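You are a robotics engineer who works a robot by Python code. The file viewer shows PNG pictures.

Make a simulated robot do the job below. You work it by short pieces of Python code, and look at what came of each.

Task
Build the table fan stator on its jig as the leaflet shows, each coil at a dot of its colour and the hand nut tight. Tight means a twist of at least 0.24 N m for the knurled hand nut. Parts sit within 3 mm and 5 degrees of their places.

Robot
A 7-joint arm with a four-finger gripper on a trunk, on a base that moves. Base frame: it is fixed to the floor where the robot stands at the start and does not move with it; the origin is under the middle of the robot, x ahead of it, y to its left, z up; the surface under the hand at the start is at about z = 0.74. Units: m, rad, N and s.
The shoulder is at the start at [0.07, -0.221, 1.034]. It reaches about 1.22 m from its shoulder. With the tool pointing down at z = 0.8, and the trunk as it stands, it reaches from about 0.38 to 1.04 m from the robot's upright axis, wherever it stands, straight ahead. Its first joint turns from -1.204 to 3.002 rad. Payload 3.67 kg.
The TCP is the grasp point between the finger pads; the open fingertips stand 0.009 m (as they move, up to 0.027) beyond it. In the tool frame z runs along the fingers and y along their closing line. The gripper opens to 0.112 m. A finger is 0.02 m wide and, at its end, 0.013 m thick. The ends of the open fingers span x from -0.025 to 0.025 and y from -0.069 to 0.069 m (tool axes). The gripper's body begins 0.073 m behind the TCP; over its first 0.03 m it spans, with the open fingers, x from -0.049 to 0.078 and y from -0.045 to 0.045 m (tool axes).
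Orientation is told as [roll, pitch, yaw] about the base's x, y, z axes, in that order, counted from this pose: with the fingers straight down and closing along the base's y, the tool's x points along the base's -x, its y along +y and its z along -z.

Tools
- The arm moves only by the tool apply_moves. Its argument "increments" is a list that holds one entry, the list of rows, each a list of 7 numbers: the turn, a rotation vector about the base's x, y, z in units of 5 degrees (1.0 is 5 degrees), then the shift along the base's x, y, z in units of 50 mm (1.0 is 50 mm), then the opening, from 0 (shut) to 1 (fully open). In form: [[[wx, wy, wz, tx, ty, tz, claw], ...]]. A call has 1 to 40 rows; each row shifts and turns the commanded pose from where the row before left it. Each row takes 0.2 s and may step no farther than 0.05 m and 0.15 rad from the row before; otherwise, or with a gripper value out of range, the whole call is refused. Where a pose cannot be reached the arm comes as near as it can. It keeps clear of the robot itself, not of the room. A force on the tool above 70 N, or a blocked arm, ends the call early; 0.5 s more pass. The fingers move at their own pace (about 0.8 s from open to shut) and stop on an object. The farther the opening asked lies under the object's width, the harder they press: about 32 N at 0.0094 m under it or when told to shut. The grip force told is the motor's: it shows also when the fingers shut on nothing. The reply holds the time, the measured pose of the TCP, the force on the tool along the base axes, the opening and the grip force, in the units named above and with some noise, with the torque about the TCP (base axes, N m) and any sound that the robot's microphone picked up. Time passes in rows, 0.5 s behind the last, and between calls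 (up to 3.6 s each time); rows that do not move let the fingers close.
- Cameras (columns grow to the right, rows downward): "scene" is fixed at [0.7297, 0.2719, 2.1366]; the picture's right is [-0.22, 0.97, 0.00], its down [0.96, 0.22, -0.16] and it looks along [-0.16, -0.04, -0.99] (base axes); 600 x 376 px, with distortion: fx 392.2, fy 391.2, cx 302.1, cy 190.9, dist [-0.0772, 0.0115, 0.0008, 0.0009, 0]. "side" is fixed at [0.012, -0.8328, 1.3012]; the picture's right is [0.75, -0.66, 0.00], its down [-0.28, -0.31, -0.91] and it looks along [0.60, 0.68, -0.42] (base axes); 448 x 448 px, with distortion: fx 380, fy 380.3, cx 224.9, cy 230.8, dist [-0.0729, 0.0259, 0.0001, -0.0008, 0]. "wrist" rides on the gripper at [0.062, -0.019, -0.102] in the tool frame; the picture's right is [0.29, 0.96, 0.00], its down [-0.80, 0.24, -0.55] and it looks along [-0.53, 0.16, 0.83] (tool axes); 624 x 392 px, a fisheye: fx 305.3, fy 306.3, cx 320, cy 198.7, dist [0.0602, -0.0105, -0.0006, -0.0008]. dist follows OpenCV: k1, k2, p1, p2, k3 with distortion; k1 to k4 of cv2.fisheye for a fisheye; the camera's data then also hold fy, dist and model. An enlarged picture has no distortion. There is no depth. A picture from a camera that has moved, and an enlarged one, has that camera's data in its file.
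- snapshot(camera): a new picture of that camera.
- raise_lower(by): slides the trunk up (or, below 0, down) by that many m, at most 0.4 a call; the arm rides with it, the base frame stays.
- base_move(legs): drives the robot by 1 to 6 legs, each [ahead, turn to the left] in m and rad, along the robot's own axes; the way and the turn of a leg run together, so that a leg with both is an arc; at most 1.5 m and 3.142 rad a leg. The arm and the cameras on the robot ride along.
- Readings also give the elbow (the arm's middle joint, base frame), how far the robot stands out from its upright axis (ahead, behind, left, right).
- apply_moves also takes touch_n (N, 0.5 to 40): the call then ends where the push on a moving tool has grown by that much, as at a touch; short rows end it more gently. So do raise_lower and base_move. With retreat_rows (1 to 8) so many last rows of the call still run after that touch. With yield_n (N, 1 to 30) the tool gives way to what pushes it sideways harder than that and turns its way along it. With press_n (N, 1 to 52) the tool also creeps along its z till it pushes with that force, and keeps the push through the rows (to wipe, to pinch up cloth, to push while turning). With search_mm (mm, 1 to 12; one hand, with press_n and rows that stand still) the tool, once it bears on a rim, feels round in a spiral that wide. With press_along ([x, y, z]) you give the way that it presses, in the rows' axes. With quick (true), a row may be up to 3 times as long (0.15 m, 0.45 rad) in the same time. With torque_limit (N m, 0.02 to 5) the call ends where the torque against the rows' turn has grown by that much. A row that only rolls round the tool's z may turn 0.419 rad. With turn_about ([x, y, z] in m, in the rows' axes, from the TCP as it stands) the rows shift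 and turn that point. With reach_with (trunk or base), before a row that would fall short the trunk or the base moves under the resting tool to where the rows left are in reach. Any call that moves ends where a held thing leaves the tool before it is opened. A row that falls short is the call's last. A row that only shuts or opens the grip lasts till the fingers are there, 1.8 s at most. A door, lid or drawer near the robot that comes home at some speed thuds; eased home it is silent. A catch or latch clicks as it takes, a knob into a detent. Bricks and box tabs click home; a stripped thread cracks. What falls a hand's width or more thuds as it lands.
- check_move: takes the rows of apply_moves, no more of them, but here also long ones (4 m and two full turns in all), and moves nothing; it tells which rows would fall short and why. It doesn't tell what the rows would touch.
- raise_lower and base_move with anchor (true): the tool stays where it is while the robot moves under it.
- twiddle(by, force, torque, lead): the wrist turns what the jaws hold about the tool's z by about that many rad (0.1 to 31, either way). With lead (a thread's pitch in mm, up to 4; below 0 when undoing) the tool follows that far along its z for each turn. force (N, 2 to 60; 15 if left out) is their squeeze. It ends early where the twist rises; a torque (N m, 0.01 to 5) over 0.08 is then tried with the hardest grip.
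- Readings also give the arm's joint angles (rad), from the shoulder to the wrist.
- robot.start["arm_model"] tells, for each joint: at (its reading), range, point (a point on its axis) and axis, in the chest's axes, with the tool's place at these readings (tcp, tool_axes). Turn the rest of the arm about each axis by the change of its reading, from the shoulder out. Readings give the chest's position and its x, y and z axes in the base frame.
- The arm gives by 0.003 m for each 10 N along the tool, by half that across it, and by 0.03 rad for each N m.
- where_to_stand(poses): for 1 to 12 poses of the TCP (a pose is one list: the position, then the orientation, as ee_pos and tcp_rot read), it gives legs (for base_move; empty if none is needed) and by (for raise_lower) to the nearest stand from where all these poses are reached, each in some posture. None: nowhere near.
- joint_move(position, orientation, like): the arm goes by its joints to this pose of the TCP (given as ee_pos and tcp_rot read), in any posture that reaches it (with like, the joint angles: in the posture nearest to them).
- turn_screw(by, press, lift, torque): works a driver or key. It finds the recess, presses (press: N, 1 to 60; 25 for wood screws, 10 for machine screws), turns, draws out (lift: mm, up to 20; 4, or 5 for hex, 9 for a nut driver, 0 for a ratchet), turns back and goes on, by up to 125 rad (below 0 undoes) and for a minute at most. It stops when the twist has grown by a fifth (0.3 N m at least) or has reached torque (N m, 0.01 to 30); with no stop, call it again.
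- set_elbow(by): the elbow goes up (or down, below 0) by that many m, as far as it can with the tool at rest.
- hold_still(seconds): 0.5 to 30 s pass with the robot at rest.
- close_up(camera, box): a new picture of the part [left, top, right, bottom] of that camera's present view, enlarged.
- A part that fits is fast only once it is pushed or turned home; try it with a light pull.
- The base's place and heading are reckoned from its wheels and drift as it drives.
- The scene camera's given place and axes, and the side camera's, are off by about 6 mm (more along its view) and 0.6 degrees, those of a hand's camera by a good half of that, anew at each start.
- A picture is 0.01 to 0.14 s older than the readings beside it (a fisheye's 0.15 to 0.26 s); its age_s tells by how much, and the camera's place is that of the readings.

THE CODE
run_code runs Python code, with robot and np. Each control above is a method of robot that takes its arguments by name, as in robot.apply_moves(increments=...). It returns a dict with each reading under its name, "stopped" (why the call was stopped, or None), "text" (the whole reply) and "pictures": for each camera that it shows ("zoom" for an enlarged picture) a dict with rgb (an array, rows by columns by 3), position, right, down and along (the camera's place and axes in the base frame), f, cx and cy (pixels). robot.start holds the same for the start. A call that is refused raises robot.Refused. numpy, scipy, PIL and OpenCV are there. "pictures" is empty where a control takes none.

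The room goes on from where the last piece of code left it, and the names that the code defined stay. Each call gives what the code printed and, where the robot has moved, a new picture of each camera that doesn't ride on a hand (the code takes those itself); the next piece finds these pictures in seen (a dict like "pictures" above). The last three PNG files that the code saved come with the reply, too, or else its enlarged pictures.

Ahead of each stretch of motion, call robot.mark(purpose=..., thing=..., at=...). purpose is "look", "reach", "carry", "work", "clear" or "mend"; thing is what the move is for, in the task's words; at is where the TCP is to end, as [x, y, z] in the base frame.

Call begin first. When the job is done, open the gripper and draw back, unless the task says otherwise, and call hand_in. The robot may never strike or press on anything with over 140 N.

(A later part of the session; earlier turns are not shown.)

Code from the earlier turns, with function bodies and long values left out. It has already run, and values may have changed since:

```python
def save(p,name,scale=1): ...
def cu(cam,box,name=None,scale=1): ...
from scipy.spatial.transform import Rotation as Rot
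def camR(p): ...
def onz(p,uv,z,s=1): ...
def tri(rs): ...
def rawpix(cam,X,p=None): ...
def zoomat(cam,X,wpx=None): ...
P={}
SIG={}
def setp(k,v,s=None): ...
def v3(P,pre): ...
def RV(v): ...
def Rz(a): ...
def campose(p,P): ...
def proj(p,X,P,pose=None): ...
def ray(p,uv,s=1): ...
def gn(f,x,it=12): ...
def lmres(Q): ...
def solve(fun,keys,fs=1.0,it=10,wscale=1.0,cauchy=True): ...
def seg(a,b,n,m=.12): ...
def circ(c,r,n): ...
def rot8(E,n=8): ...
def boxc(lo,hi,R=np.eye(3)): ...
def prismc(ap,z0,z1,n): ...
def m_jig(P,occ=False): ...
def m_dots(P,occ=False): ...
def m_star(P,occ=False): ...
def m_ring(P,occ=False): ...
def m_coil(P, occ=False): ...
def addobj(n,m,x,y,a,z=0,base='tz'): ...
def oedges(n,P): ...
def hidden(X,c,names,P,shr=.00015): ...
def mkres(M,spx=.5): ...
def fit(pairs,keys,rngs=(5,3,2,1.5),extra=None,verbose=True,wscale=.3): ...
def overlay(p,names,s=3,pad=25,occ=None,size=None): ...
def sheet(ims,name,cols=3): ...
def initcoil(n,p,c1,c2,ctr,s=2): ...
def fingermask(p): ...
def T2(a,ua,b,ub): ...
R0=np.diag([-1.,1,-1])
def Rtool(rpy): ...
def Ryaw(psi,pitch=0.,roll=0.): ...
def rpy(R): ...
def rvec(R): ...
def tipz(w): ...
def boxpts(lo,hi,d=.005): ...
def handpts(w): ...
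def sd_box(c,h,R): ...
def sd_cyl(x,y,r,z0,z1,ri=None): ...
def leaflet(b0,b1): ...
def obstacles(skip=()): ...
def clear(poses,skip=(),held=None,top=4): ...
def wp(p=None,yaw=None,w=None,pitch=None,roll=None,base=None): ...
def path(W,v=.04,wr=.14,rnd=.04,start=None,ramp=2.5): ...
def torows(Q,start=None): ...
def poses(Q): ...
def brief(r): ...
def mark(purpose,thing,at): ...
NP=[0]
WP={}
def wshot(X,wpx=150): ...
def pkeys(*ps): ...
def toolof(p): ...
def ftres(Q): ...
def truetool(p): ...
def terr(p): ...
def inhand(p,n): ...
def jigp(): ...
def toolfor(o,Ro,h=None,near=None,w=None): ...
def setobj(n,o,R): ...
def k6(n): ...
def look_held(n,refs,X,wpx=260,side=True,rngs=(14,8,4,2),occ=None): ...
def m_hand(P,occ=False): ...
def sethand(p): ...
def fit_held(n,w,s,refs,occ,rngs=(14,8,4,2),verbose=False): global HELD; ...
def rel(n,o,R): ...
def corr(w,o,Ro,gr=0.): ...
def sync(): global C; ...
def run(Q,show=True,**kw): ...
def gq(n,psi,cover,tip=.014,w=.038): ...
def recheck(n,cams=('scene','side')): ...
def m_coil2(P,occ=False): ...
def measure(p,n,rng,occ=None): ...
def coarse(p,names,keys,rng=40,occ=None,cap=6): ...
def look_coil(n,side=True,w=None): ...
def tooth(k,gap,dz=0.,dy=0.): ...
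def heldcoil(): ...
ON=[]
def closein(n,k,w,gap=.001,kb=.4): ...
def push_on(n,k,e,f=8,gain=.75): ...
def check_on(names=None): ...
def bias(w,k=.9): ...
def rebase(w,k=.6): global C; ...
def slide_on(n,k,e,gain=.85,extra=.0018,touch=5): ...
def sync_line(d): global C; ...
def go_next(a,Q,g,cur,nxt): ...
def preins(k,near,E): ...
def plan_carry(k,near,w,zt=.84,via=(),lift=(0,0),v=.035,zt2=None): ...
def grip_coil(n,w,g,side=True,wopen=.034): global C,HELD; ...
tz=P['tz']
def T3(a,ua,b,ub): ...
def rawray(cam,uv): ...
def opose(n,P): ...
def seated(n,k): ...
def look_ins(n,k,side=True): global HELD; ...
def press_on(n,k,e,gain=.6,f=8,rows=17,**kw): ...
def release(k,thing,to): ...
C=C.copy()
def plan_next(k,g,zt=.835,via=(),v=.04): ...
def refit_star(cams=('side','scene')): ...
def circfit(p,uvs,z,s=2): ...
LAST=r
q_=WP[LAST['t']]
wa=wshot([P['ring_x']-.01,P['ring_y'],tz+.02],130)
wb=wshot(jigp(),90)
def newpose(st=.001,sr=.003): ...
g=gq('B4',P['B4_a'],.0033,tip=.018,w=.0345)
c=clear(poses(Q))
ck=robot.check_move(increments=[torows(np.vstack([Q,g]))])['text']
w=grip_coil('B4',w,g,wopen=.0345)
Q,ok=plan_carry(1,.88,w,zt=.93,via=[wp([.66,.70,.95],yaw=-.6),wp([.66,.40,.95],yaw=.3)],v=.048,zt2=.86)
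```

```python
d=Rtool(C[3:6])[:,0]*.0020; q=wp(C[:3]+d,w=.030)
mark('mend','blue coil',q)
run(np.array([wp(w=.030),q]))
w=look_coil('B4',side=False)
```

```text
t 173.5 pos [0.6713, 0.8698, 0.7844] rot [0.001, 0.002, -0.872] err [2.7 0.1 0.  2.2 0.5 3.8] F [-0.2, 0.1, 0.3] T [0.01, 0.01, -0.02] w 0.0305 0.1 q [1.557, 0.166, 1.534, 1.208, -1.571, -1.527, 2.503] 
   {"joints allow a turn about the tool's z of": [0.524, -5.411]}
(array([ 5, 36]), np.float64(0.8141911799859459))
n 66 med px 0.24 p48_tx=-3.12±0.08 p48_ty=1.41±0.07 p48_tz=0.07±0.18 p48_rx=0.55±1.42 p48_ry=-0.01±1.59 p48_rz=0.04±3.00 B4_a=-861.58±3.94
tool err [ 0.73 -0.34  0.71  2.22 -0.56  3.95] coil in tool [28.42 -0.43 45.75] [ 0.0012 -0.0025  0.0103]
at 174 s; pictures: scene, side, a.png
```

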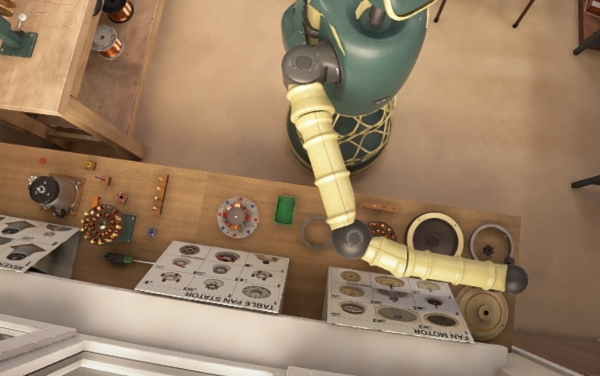

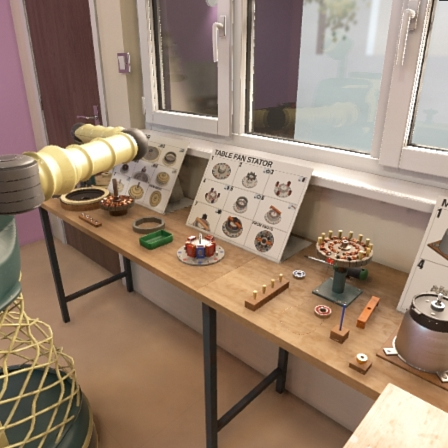

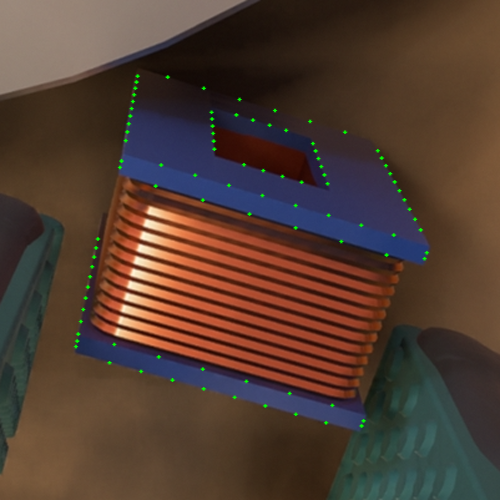

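```python
run(np.array([wp(w=.012)]))
n='B4'; newpose(); w=wshot(np.array([P[n+'_x'],P[n+'_y'],tz+.019]),190); sethand(w)
coarse(w,[n],pkeys(w)[:2],60,[n,'hand']); fit([(w,n,[n,'hand'])],pkeys(w)+[n+'_a'],rngs=(6,4,2),verbose=False); fit([(w,n,[n,'hand'])],k6(n),rngs=(3,2),verbose=False)
HELD=inhand(w,n); print((terr(w)*1e3).round(2),(HELD[0]*1e3).round(2),Rot.from_matrix(R0@HELD[1]).as_euler('xyz'))
refit_star()
def preins(k,near,E):
    return toolfor(*tooth(k,.013,.002),near=near),toolfor(*tooth(k,.007,.001),near=near)
Q,ok=plan_carry(1,.88,w,zt=.93,lift=(.012,-.004),via=[wp([.66,.70,.95],yaw=-.6),wp([.66,.40,.95],yaw=.3)],v=.045,zt2=.86)
if ok or True:
    assert .0275<HELD[0][0]<.030 and abs(LAST['grip_width']-.0235)<.001
    assert robot.check_move(increments=[torows(Q)])['text'].startswith('every')
    mark('carry','blue coil',toolfor(*tooth(1,-.016),near=.88)); run(Q); print(LAST['elbow']); w,e=look_ins('B4',1,side=False)
```

```text
t 174.1 pos [0.6714, 0.8697, 0.7841] rot [0.001, 0.002, -0.872] err [ 2.8  0.  -0.3  2.2  0.5  3.8] F [-0.6, 0.4, 0.0] T [0.02, 0.01, 0.0] w 0.0237 32.5 q [1.555, 0.166, 1.532, 1.208, -1.571, -1.527, 2.503] 
   {'mean force': [-0.2, 0.1, 0.23], "joints allow a turn about the tool's z of": [0.524, -5.411]}
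[ 0.44 -0.63  0.29  2.43 -0.37  4.23] [28.45 -0.06 45.31] [-0.0005 -0.0029  0.0054]
n 604 med px 0.27 star_x=660.87±0.06 star_y=6.92±0.06 star_a=110.89±1.33 on_dz=-0.25±0.06 R4_dr=-0.17±0.09 R2_dr=-0.04±0.11 R3_dr=-0.09±0.11 R1_dr=-0.14±0.09 B2_dr=-0.14±0.09 B3_dr=-0.06±0.12 B1_dr=-0.04±0.09
27 [('plate', 3.6, 26), ('gring', 3.7, 0), ('core', 6.1, 26), ('dome', 19.7, 0), ('cover', 21.6, 0), ('dome2', 26.2, 0)] every row is in reach
t 179.9 pos [0.722, 0.077, 0.7949] rot [0.004, 0.0, 0.891] err [ 4.7 -0.3 -1.5  4.5  0.9  0.1] F [0.6, -0.3, -0.4] T [0.02, 0.0, 0.0] w 0.0237 31.9 q [1.583, 1.742, 1.518, 2.197, -1.593, -1.541, 0.154] 
   {"joints allow a turn about the tool's z of": [2.793, -3.142]}
[0.4466, -0.3192, 1.0343]
(array([-2, -1]), np.float64(0.9658483140548813))
n 276 med px 0.24 B4_x=702.20±0.10 B4_y=55.77±0.12 B4_z=10.52±0.25 B4_a=896.71±2.76 B4_rx=0.58±3.77 B4_ry=0.31±1.68 p50_tx=-0.43±0.09 p50_ty=0.43±0.08 p50_tz=-1.02±0.15 p50_rx=-0.52±1.24 p50_ry=1.18±1.41 p50_rz=1.83±1.15 star_x=661.05±0.07 star_y=6.87±0.05 star_a=115.56±1.77 on_dz=-0.85±0.19 R4_dr=-0.00±0.50 R2_dr=-0.17±0.06 R3_dr=0.08±0.06 R1_dr=-0.00±0.50 B2_dr=-0.37±0.18 B3_dr=-0.00±0.50 B1_dr=-0.00±0.50
tool err [ 2.86  0.59 -1.17  1.5   2.02  0.93] in hand [28.28 -0.06 45.6 ] [-0.0024 -0.0027  0.0049]
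gap, side, height, rot: [ 9.32 -1.91 -0.45  0.58  0.31 -4.25]
at 180 s; pictures: scene, side, b.png, a.png
```

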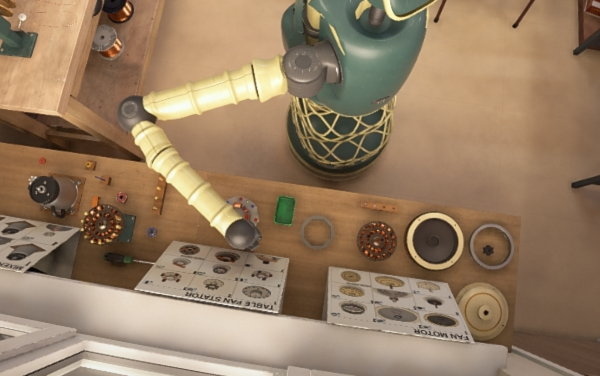

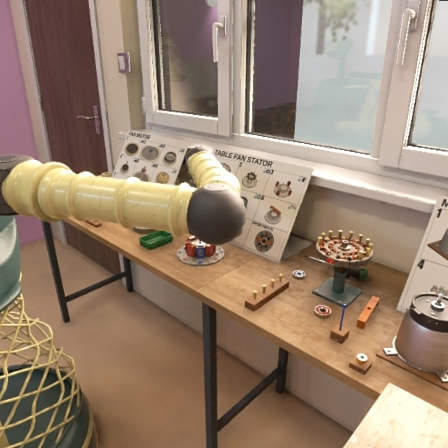

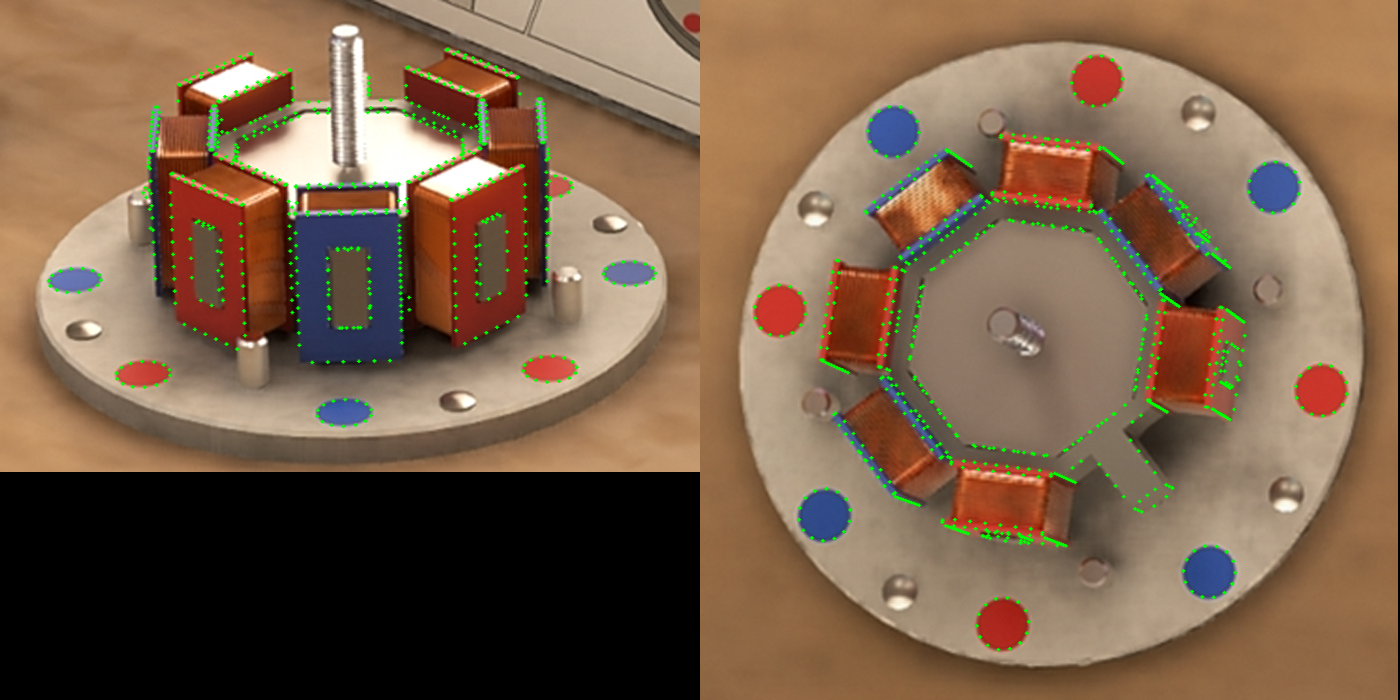

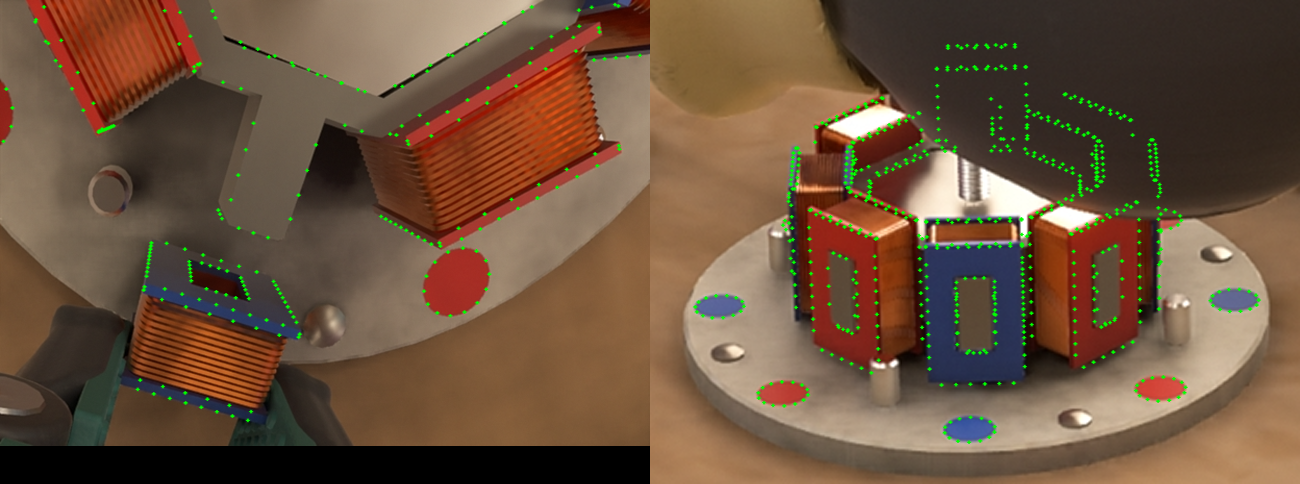

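```python
_li2=look_ins
def look_ins(n,k,side=False): return _li2(n,k,side)
o,R=tooth(1,0); q=wp(C[:3]-R@[e[0]-.0035,e[1]*.85,e[2]*.6])
run(np.array([C+(q-C)*.5,q]),show=False); w,e=look_ins('B4',1)
if np.abs(e[1:3]).max()<.0013: w,e=press_on('B4',1,e,gain=.5,rows=16)
```

```text
(array([-4, -7]), np.float64(0.9252026327342343))
n 304 med px 0.24 B4_x=697.74±0.10 B4_y=52.54±0.12 B4_z=10.60±0.25 B4_a=897.22±2.69 B4_rx=0.47±3.76 B4_ry=-1.26±1.79 p51_tx=-0.55±0.09 p51_ty=1.30±0.07 p51_tz=-0.33±0.17 p51_rx=-0.14±1.23 p51_ry=0.93±1.37 p51_rz=1.14±1.10 star_x=661.12±0.07 star_y=6.79±0.04 star_a=115.46±1.56 on_dz=-0.49±0.20 R4_dr=-0.00±0.50 R2_dr=-0.34±0.05 R3_dr=0.03±0.05 R1_dr=-0.00±0.50 B2_dr=-0.40±0.20 B3_dr=-0.00±0.50 B1_dr=-0.00±0.50
tool err [ 3.24  0.87 -1.37  3.03  1.67  1.83] in hand [28.28 -0.07 45.54] [-0.0032 -0.0029  0.0045]
gap, side, height, rot: [ 4.02 -0.3  -0.37  0.47 -1.26 -3.64]
t 184.0 pos [0.7036, 0.0586, 0.7949] rot [0.002, -0.003, 0.892] err [ -8.  -14.4  -2.    5.6  -2.5  -1.1] F [4.9, 7.8, -2.7] T [0.14, -0.07, 0.01] w 0.0237 31.7 q [1.59, 1.801, 1.517, 2.232, -1.595, -1.539, 0.127] 
   {'mean force': [1.17, 1.29, -1.16], "joints allow a turn about the tool's z of": [2.793, -3.142]}
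(array([-10,  -1]), np.float64(0.9495149069485396))
n 367 med px 0.24 B4_x=683.75±0.15 B4_y=38.23±0.16 B4_z=11.07±0.25 B4_a=909.32±2.86 B4_rx=49.99±3.12 B4_ry=-7.80±4.97 p52_tx=-1.34±0.06 p52_ty=0.70±0.05 p52_tz=0.78±0.11 p52_rx=-2.22±1.14 p52_ry=1.62±1.12 p52_rz=0.96±0.83 star_x=661.05±0.04 star_y=6.83±0.03 star_a=114.52±1.05 on_dz=-0.58±0.17 R4_dr=-0.00±0.50 R2_dr=-0.22±0.05 R3_dr=0.04±0.07 R1_dr=-0.00±0.50 B2_dr=0.08±0.08 B3_dr=-0.00±0.50 B1_dr=-0.21±0.09
tool err [ 2.22 -0.15 -0.9   5.87  0.11 -0.74] in hand [28.14  1.6  45.65] [ 0.0458 -0.0062  0.0168]
gap, side, height, rot: [-16.     0.79   0.09  50.02  -7.57   9.4 ]
at 184 s; pictures: scene, side, a.png
```

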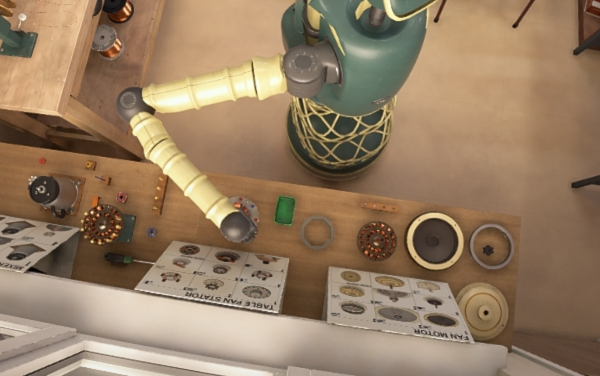

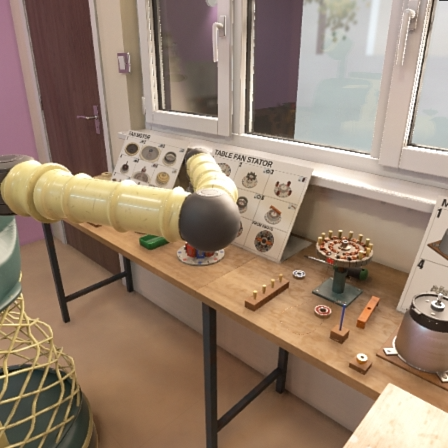

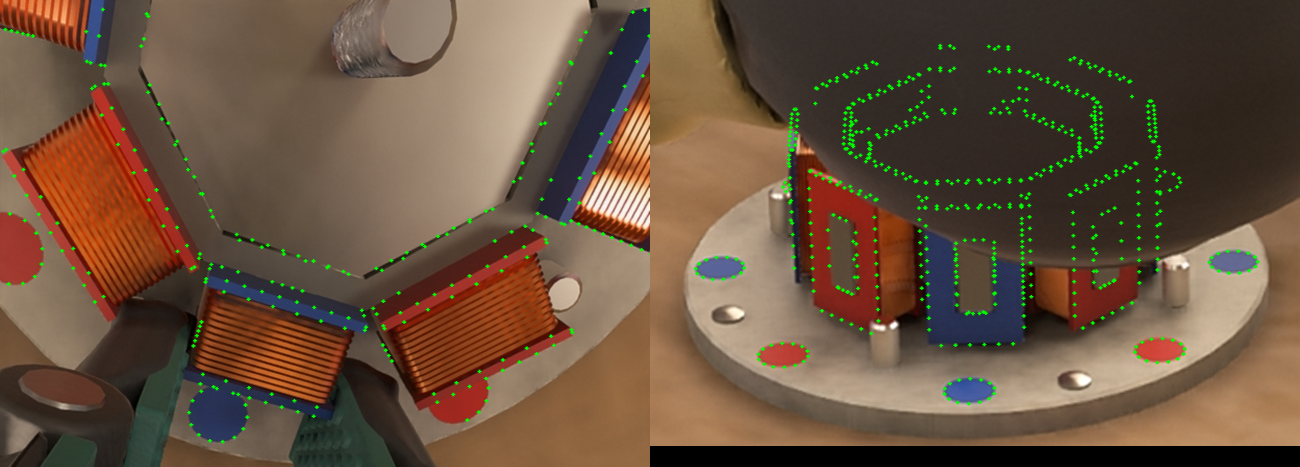

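```python
seated('B4',1)
psiR=P['ring_a']+np.pi/4
def ringq(d,tip,w=.112): return np.array([P['ring_x']+(.025+d)*np.cos(psiR),P['ring_y']+(.025+d)*np.sin(psiR),tz+tip+.009,0,0,psiR,w])
gr=ringq(.0195,.0025); pre=ringq(.030,.014)
C[:3]+=np.array([.002,0,-.0008])
o,R=tooth(1,0); a=wp(C[:3]+R[:,0]*.0008,w=.031); b=wp(C[:3]+R[:,0]*.009+[0,0,.003],base=a,roll=0,pitch=0)
Q=path([b,wp([b[0],b[1]+.01,.835],base=b),wp([.69,.25,.83],base=pre,w=.10),wp([pre[0],pre[1],.815],base=pre),pre],start=a,v=.035,rnd=.03)
print(len(Q),clear(poses(Q),skip=['core']),clear(poses([gr]),skip=['table']),robot.check_move(increments=[torows(Q[:40],a)])['text'])
pl=np.r_[jigp()+[.0445*np.cos(.9),.0445*np.sin(.9),.0116+.0115],0,0,.9,.111]; print(clear(poses([pl]),top=5))
barq=wp([.735,-.515,.775],yaw=.21,pitch=-.2,roll=0,w=.03)
print(robot.check_move(increments=[torows([wp([.68,.04,.93]),wp([.62,-.5,.95],yaw=.21),barq])])['text'])
```

```text
13 [('ring', np.float64(4.5), 12), ('table', np.float64(14.0), 12), ('plate', np.float64(24.3), 0), ('leaf2', np.float64(31.8), 12)] [('ring', np.float64(0.3), 0), ('leaf2', np.float64(40.6), 0), ('stator2', np.float64(47.1), 0), ('leaf1', np.float64(64.8), 0)] every row is in reach
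[('core', np.float64(10.8), 0), ('plate', np.float64(13.5), 0), ('table', np.float64(21.9), 0), ('leaf1', np.float64(23.3), 0), ('stud', np.float64(32.5), 0)]
every row is in reach
at 184 s; pictures: scene, side
```

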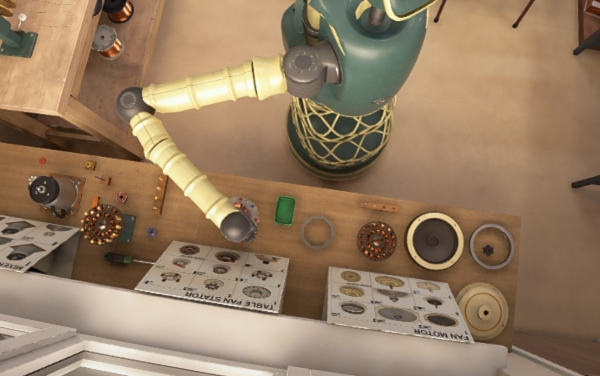

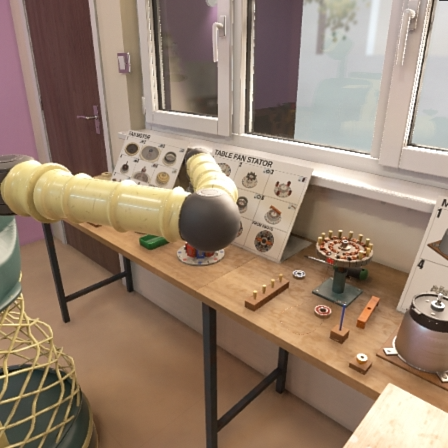

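```python
pre=ringq(.028,.028)
Q=path([b,wp([b[0],b[1]+.01,.835],base=b),wp([.69,.25,.83],base=pre,w=.10),wp([pre[0],pre[1],.815],base=pre),pre],start=a,v=.035,rnd=.03)
release(1,'blue coil',Q[3]); mark('reach','outer ring',gr); run(Q)
def look_ring():
    newpose(); c=np.array([P['ring_x'],P['ring_y'],tz+.02]); w=wshot(c+Rtool(C[3:6])[:,0]*-.02,310); sethand(w); occ=['ring','hand']
    print(coarse(w,['ring'],pkeys(w)[:2],30,occ))
    fit([(w,'ring',occ)],pkeys(w)+['ring_a'],rngs=(5,3,2))
    h=inhand(w,'ring'); print('tool err',(terr(w)*1e3).round(2),'ring in tool',(h[0]*1e3).round(2),Rot.from_matrix(R0@h[1]).as_euler('xyz'))
    sheet([overlay(w,['ring'],size=900,pad=200,occ=occ)],'a.png'); return w
w=look_ring(); check_on()
```

```text
t 187.9 pos [0.6763, 0.3366, 0.7775] rot [0.001, -0.003, 1.009] err [-0.7 -3.9  1.3  3.1 -0.8 -0.7] F [1.0, -0.4, -0.9] T [0.0, -0.01, 0.03] w 0.112 0.0 q [1.564, 1.236, 1.497, 2.218, -1.621, -1.506, 0.562] 
   {"joints allow a turn about the tool's z of": [2.443, -3.491]}
(array([-3, -4]), np.float64(0.8794663547758608))
n 121 med px 0.24 p53_tx=-0.55±0.17 p53_ty=0.61±0.15 p53_tz=1.09±0.14 p53_rx=0.78±2.53 p53_ry=-0.33±2.40 p53_rz=-0.04±3.00 ring_a=225.01±4.40
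tool err [-2.41 -3.47  1.78  2.86  3.    1.08] ring in tool [48.81 -0.3  38.74] [-0.0035 -0.0023 -0.7858]
at 188 s; pictures: scene, side, a.png, b.png
```

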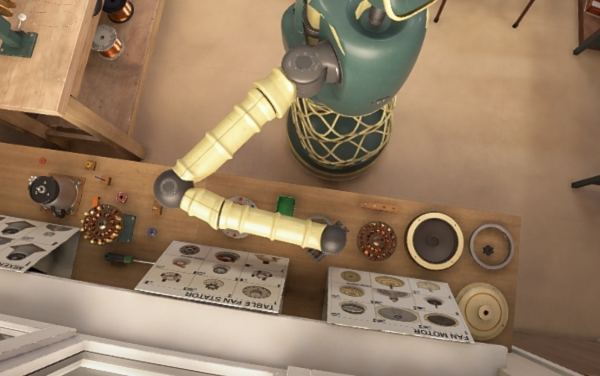

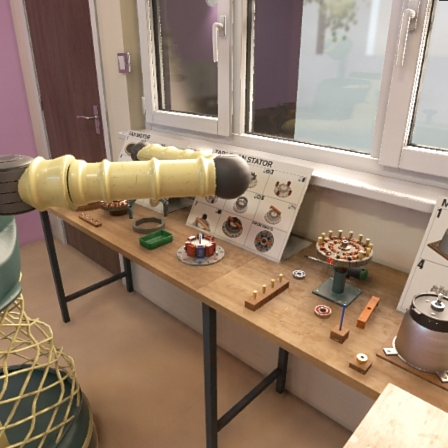

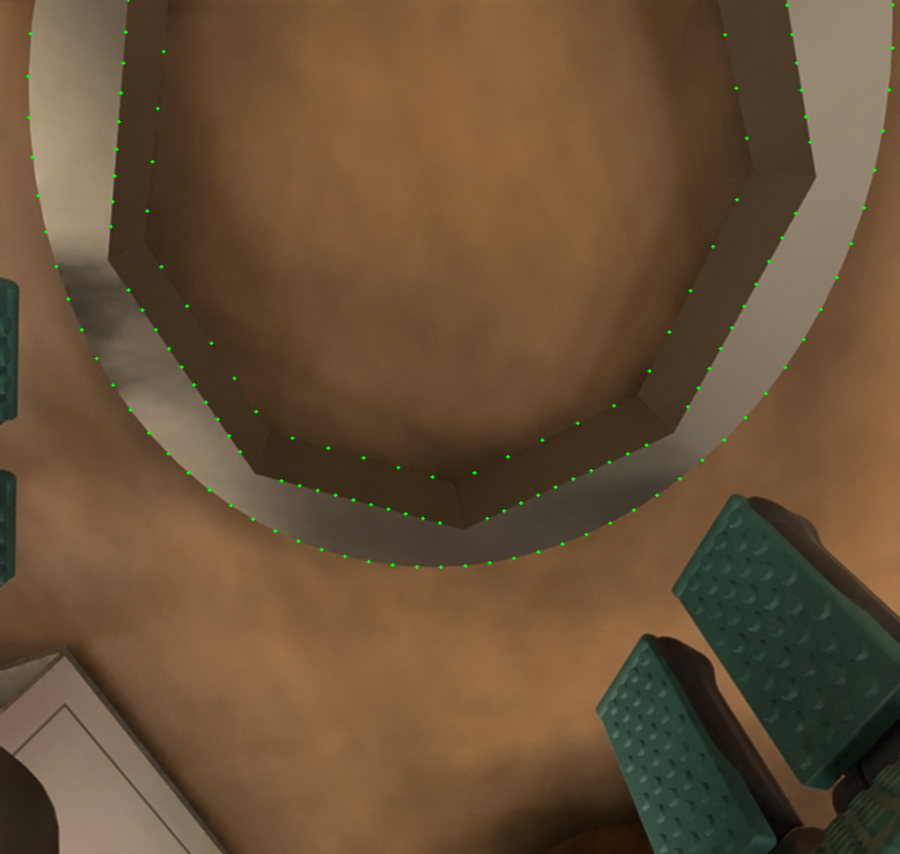

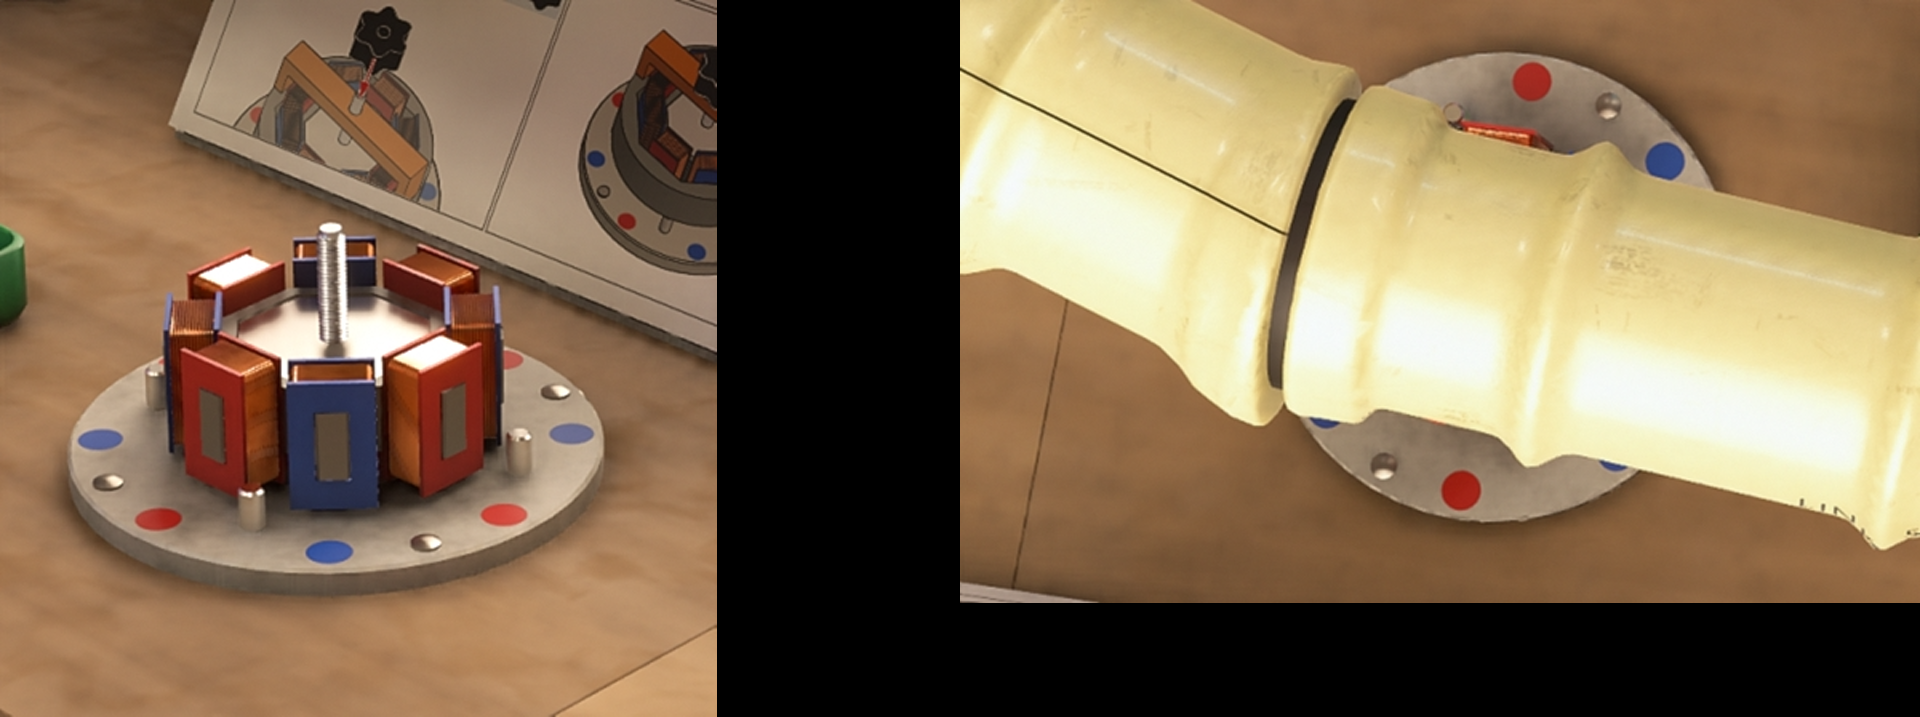

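```python
ex=Rtool(C[3:6])[:,0]; p0=C[:3].copy()
Q=path([wp(p0-ex*.0015+[0,0,-.008],roll=-.003,pitch=-.001),wp(p0-ex*.001+[0,0,-.0255],roll=-.003,pitch=-.001),wp(p0+ex*.0055+[0,0,-.026],roll=-.003,pitch=-.001)],v=.006,ramp=2,rnd=.003)
run(Q,touch_n=8)
def ring_in_hand(name='a.png',rngs=(5,3,2),init=None):
    global HELD
    newpose(); t=np.array(LAST['ee_pos']); R=Rtool(LAST['tcp_rot']); w=wshot(t+R@[.025,0,-.008],330); sethand(w); occ=['ring','hand']
    if init is not None: t,R=truetool(w); setobj('ring',t+R@init[0],R@init[1])
    coarse(w,['ring'],['ring_x','ring_y'],25,occ)
    fit([(w,'ring',occ)],k6('ring'),rngs=rngs,verbose=False)
    HELD=inhand(w,'ring'); print('ring in tool',(HELD[0]*1e3).round(2),(rvec(R0@HELD[1]@Rz(np.pi/4))*1e3).round(1))
    sheet([overlay(w,['ring'],size=800,pad=200,occ=occ)],name); return w
w=ring_in_hand(rngs=(8,5,3,2))
```

```text
t 190.0 pos [0.6736, 0.3323, 0.7497] rot [0.0, -0.003, 1.009] err [-0.5 -3.6 -0.5  3.3  1.5 -0.7] F [-0.2, 0.3, 0.3] T [-0.03, 0.02, 0.0] w 0.112 0.0 q [1.529, 1.243, 1.478, 2.225, -1.662, -1.471, 0.565] 
   {"joints allow a turn about the tool's z of": [2.443, -3.491]}
ring in tool [43.85 -0.37 11.3 ] [-3.9  5.3 -1.5]
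at 190 s; pictures: scene, side, a.png
```

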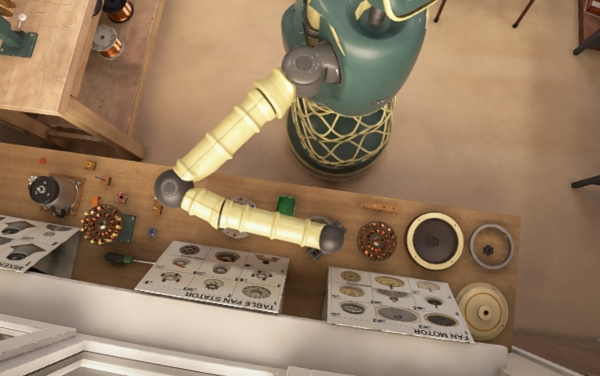

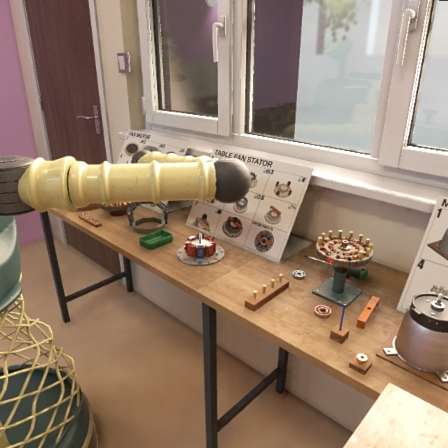

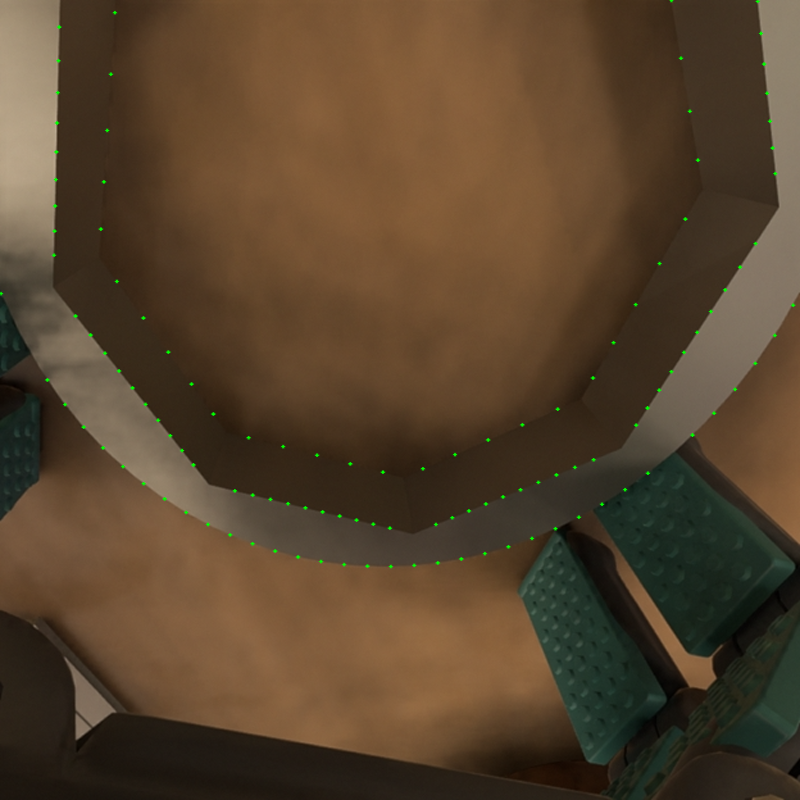

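```python
run(np.array([wp(w=.1042)])); w=ring_in_hand('b.png')
if LAST['grip_width']>.109 and LAST['grasp_force']>12:
    mark('carry','outer ring',pl)
    run(path([wp(C[:3]+[0,0,.007])],v=.004,ramp=1.5)); w=ring_in_hand(init=HELD,rngs=(10,6,3,2))
    save(zoomat('side',[P['ring_x'],P['ring_y'],.755]),'c.png',2)
```

```text
t 190.9 pos [0.6738, 0.3321, 0.7508] rot [0.0, -0.003, 1.009] err [-0.3 -3.8  0.6  3.3  1.5 -0.7] F [0.2, 1.6, 3.3] T [0.02, 0.25, 0.03] w 0.1104 20.1 q [1.531, 1.241, 1.478, 2.225, -1.66, -1.473, 0.565] 
   {'mean force': [0.11, 0.3, 0.42], "joints allow a turn about the tool's z of": [2.443, -3.491]}
ring in tool [43.99 -0.04 11.57] [-4.2  5.3  0.3]
t 192.2 pos [0.6739, 0.3329, 0.7569] rot [-0.002, -0.004, 1.009] err [-0.2 -3.  -0.3  3.1 -0.8 -0.7] F [1.0, -0.5, -4.3] T [0.13, -0.06, 0.0] w 0.1104 19.4 q [1.539, 1.243, 1.48, 2.227, -1.656, -1.48, 0.569] 
   {"joints allow a turn about the tool's z of": [2.443, -3.491]}
ring in tool [43.9  -0.03 12.8 ] [ -4.4 -55.9   0.2]
at 192 s; pictures: scene, side, b.png, a.png, c.png
```

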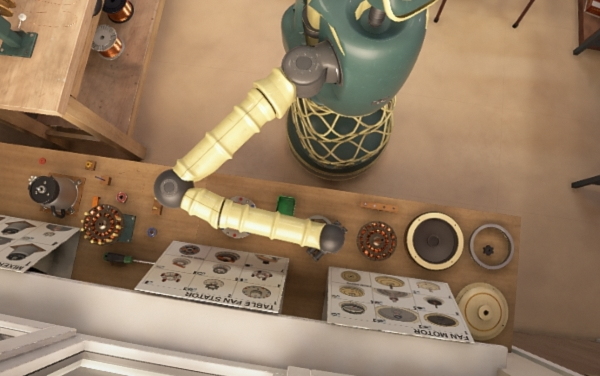

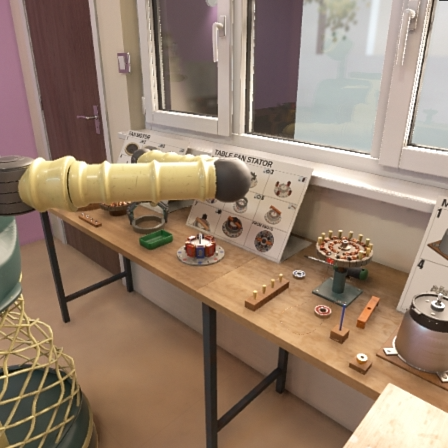

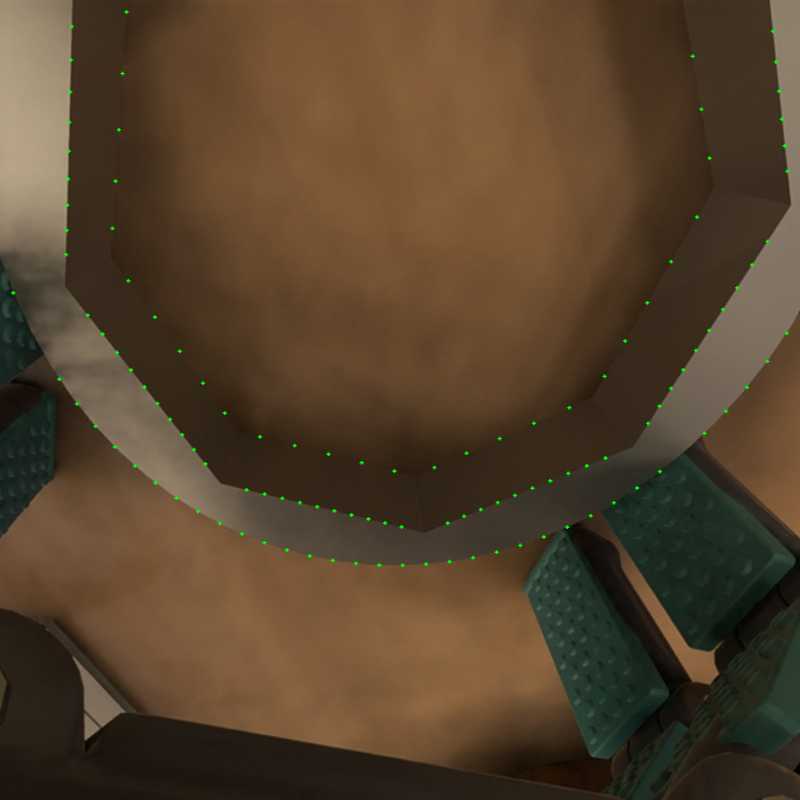

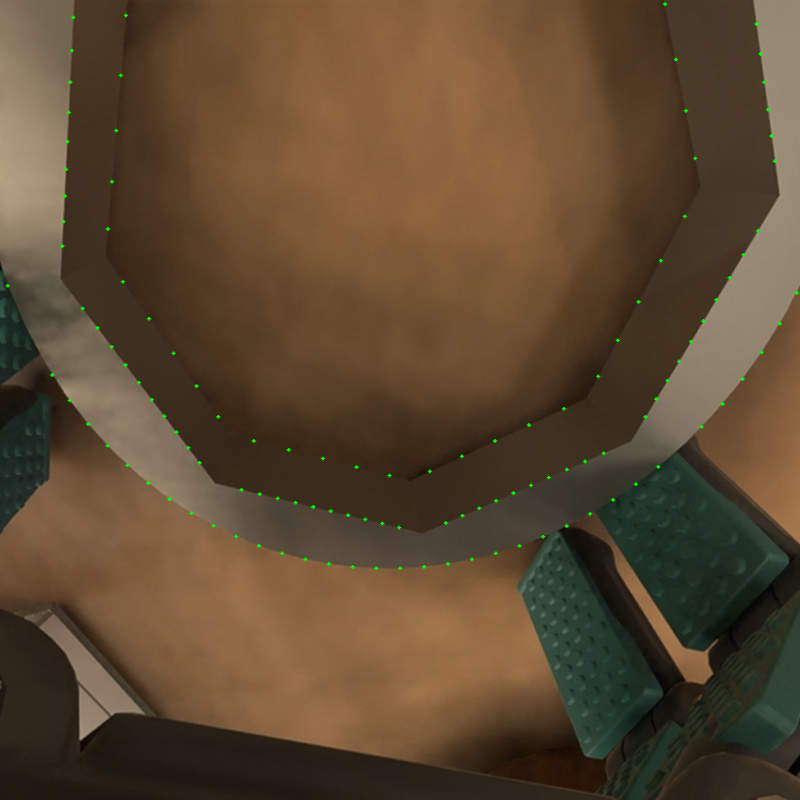

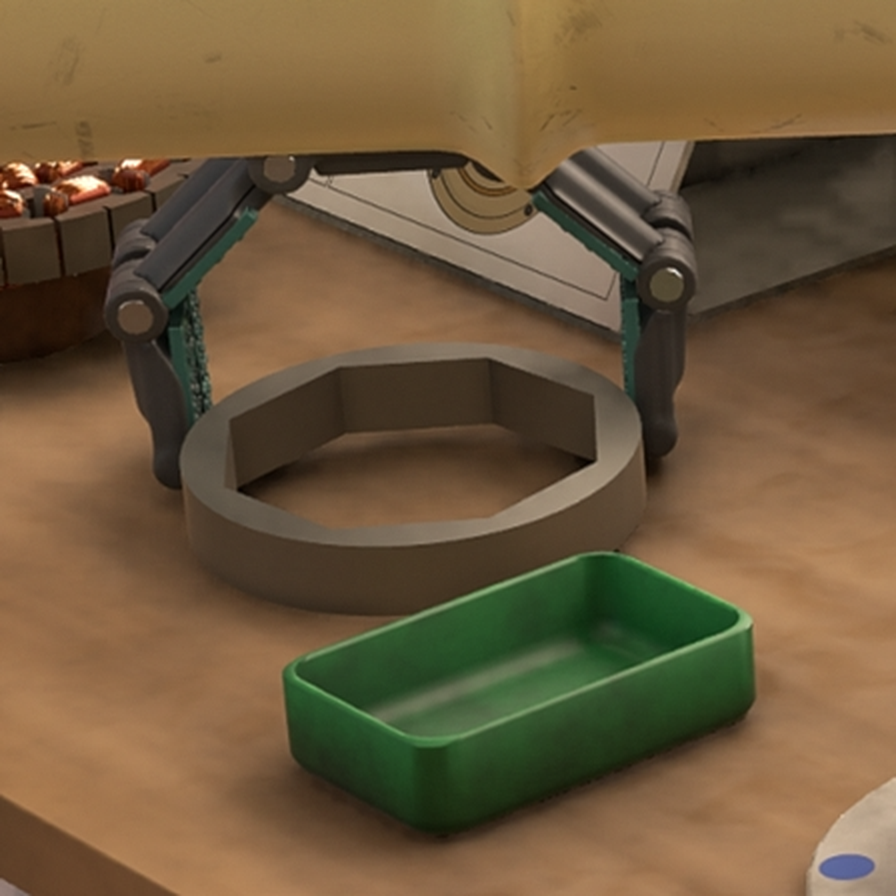

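```python
addobj('ring',m_ring,.6488,.2957,.225)
psiR=P['ring_a']+np.pi/8
def wallq(depth,w=.034):
    ey=Ryaw(psiR)[:,1]; return np.r_[np.array([P['ring_x'],P['ring_y'],tz+.02-depth+.0267])-ey*.0498,0,0,psiR,w]
gr=wallq(.0075); pre=wallq(-.008)
mark('mend','outer ring',gr)
Q=path([wp(C[:3]-[0,0,.0068])],v=.004,ramp=1.5); run(np.vstack([Q,wp(w=.112,base=Q[-1])]))
C[:3]+=np.array([-.002,-.003,.0003]); C[3:5]+=[.002,-.001]
b=wp(C[:3]-ex*.006+[0,0,.004])
Q=path([b,wp([b[0],b[1],.785],base=b),wp([b[0]+.004,b[1]-.02,.815],base=b,w=.08,yaw=.9),wp([pre[0],pre[1],.815],base=pre),pre],v=.02,rnd=.015)
print(len(Q),clear(poses(Q),skip=['table']))
run(Q); w=look_ring()
```

```text
t 193.4 pos [0.6728, 0.3323, 0.7512] rot [0.001, -0.003, 1.009] err [-1.3 -3.6  0.8  3.8  2.3 -0.7] F [-0.1, -0.4, 1.0] T [-0.02, -0.02, 0.0] w 0.1116 0.0 q [1.536, 1.239, 1.473, 2.224, -1.662, -1.471, 0.567] 
   {"joints allow a turn about the tool's z of": [2.443, -3.491]}
10 [('ring', np.float64(1.2), 0), ('tray', np.float64(26.6), 9), ('leaf2', np.float64(37.3), 1), ('stator2', np.float64(43.2), 1)]
t 195.7 pos [0.6786, 0.2545, 0.7942] rot [0.001, 0.0, 0.622] err [ 1.  -0.6  0.3  0.8  0.6  4.3] F [0.0, 0.8, -0.1] T [0.02, -0.03, -0.02] w 0.0333 0.1 q [1.588, 1.415, 1.506, 2.274, -1.6, -1.532, 0.824] 
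   {"joints allow a turn about the tool's z of": [2.094, -3.84]}
(array([-6, -4]), np.float64(0.7875273790800507))
n 127 med px 0.21 p57_tx=-0.30±0.16 p57_ty=0.78±0.12 p57_tz=2.87±0.17 p57_rx=1.95±1.94 p57_ry=0.76±2.08 p57_rz=-0.01±3.00 ring_a=227.54±4.88
tool err [ 0.52 -0.23  2.42  0.94  1.29  6.09] ring in tool [-0.05 50.2  57.2 ] [-0.0012 -0.001  -0.3963]
at 196 s; pictures: scene, side, a.png
```

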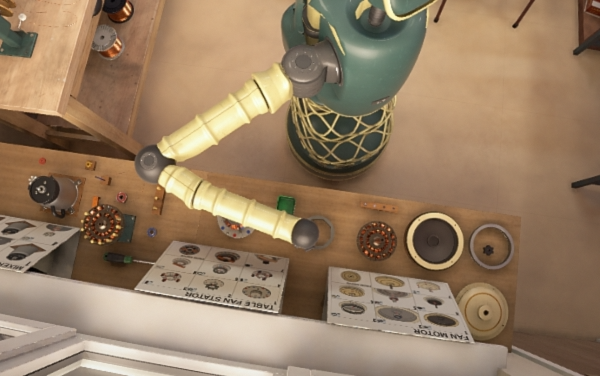

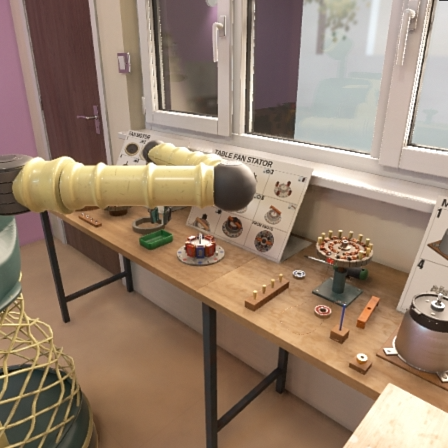

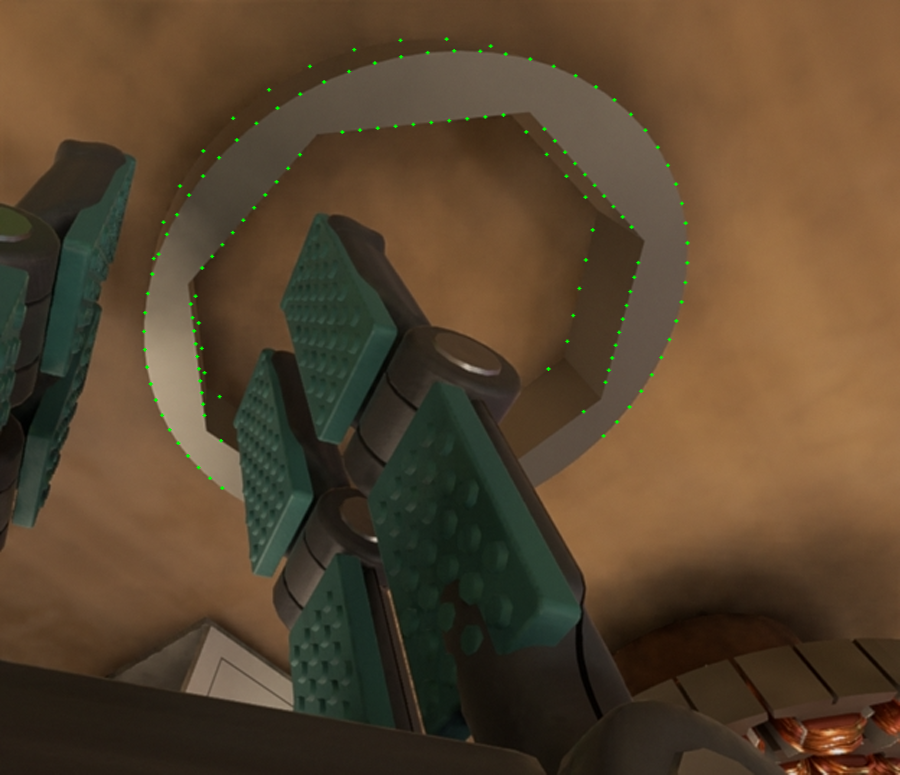

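```python
run(path([wp(C[:3]-[0,0,.017])],v=.008,ramp=1.5)); w=look_ring()
```

```text
t 196.8 pos [0.6797, 0.254, 0.7763] rot [-0.001, 0.0, 0.624] err [ 2.1 -1.1 -0.6 -0.8 -0.6  6.3] F [0.0, -0.6, -1.1] T [0.02, -0.02, 0.0] w 0.0333 0.0 q [1.573, 1.414, 1.482, 2.271, -1.628, -1.504, 0.824] 
   {"joints allow a turn about the tool's z of": [2.094, -3.84]}
(array([-7,  4]), np.float64(0.8397753391675192))
n 129 med px 0.24 p58_tx=-1.85±0.14 p58_ty=-0.11±0.10 p58_tz=0.75±0.15 p58_rx=0.91±1.73 p58_ry=0.55±1.92 p58_rz=0.08±3.00 ring_a=224.56±4.76
tool err [ 0.43 -0.52  1.71 -0.4   0.53  4.31] ring in tool [-0.2  50.47 39.41] [ 0.0003 -0.0006 -0.3974]
at 197 s; pictures: scene, side, a.png
```

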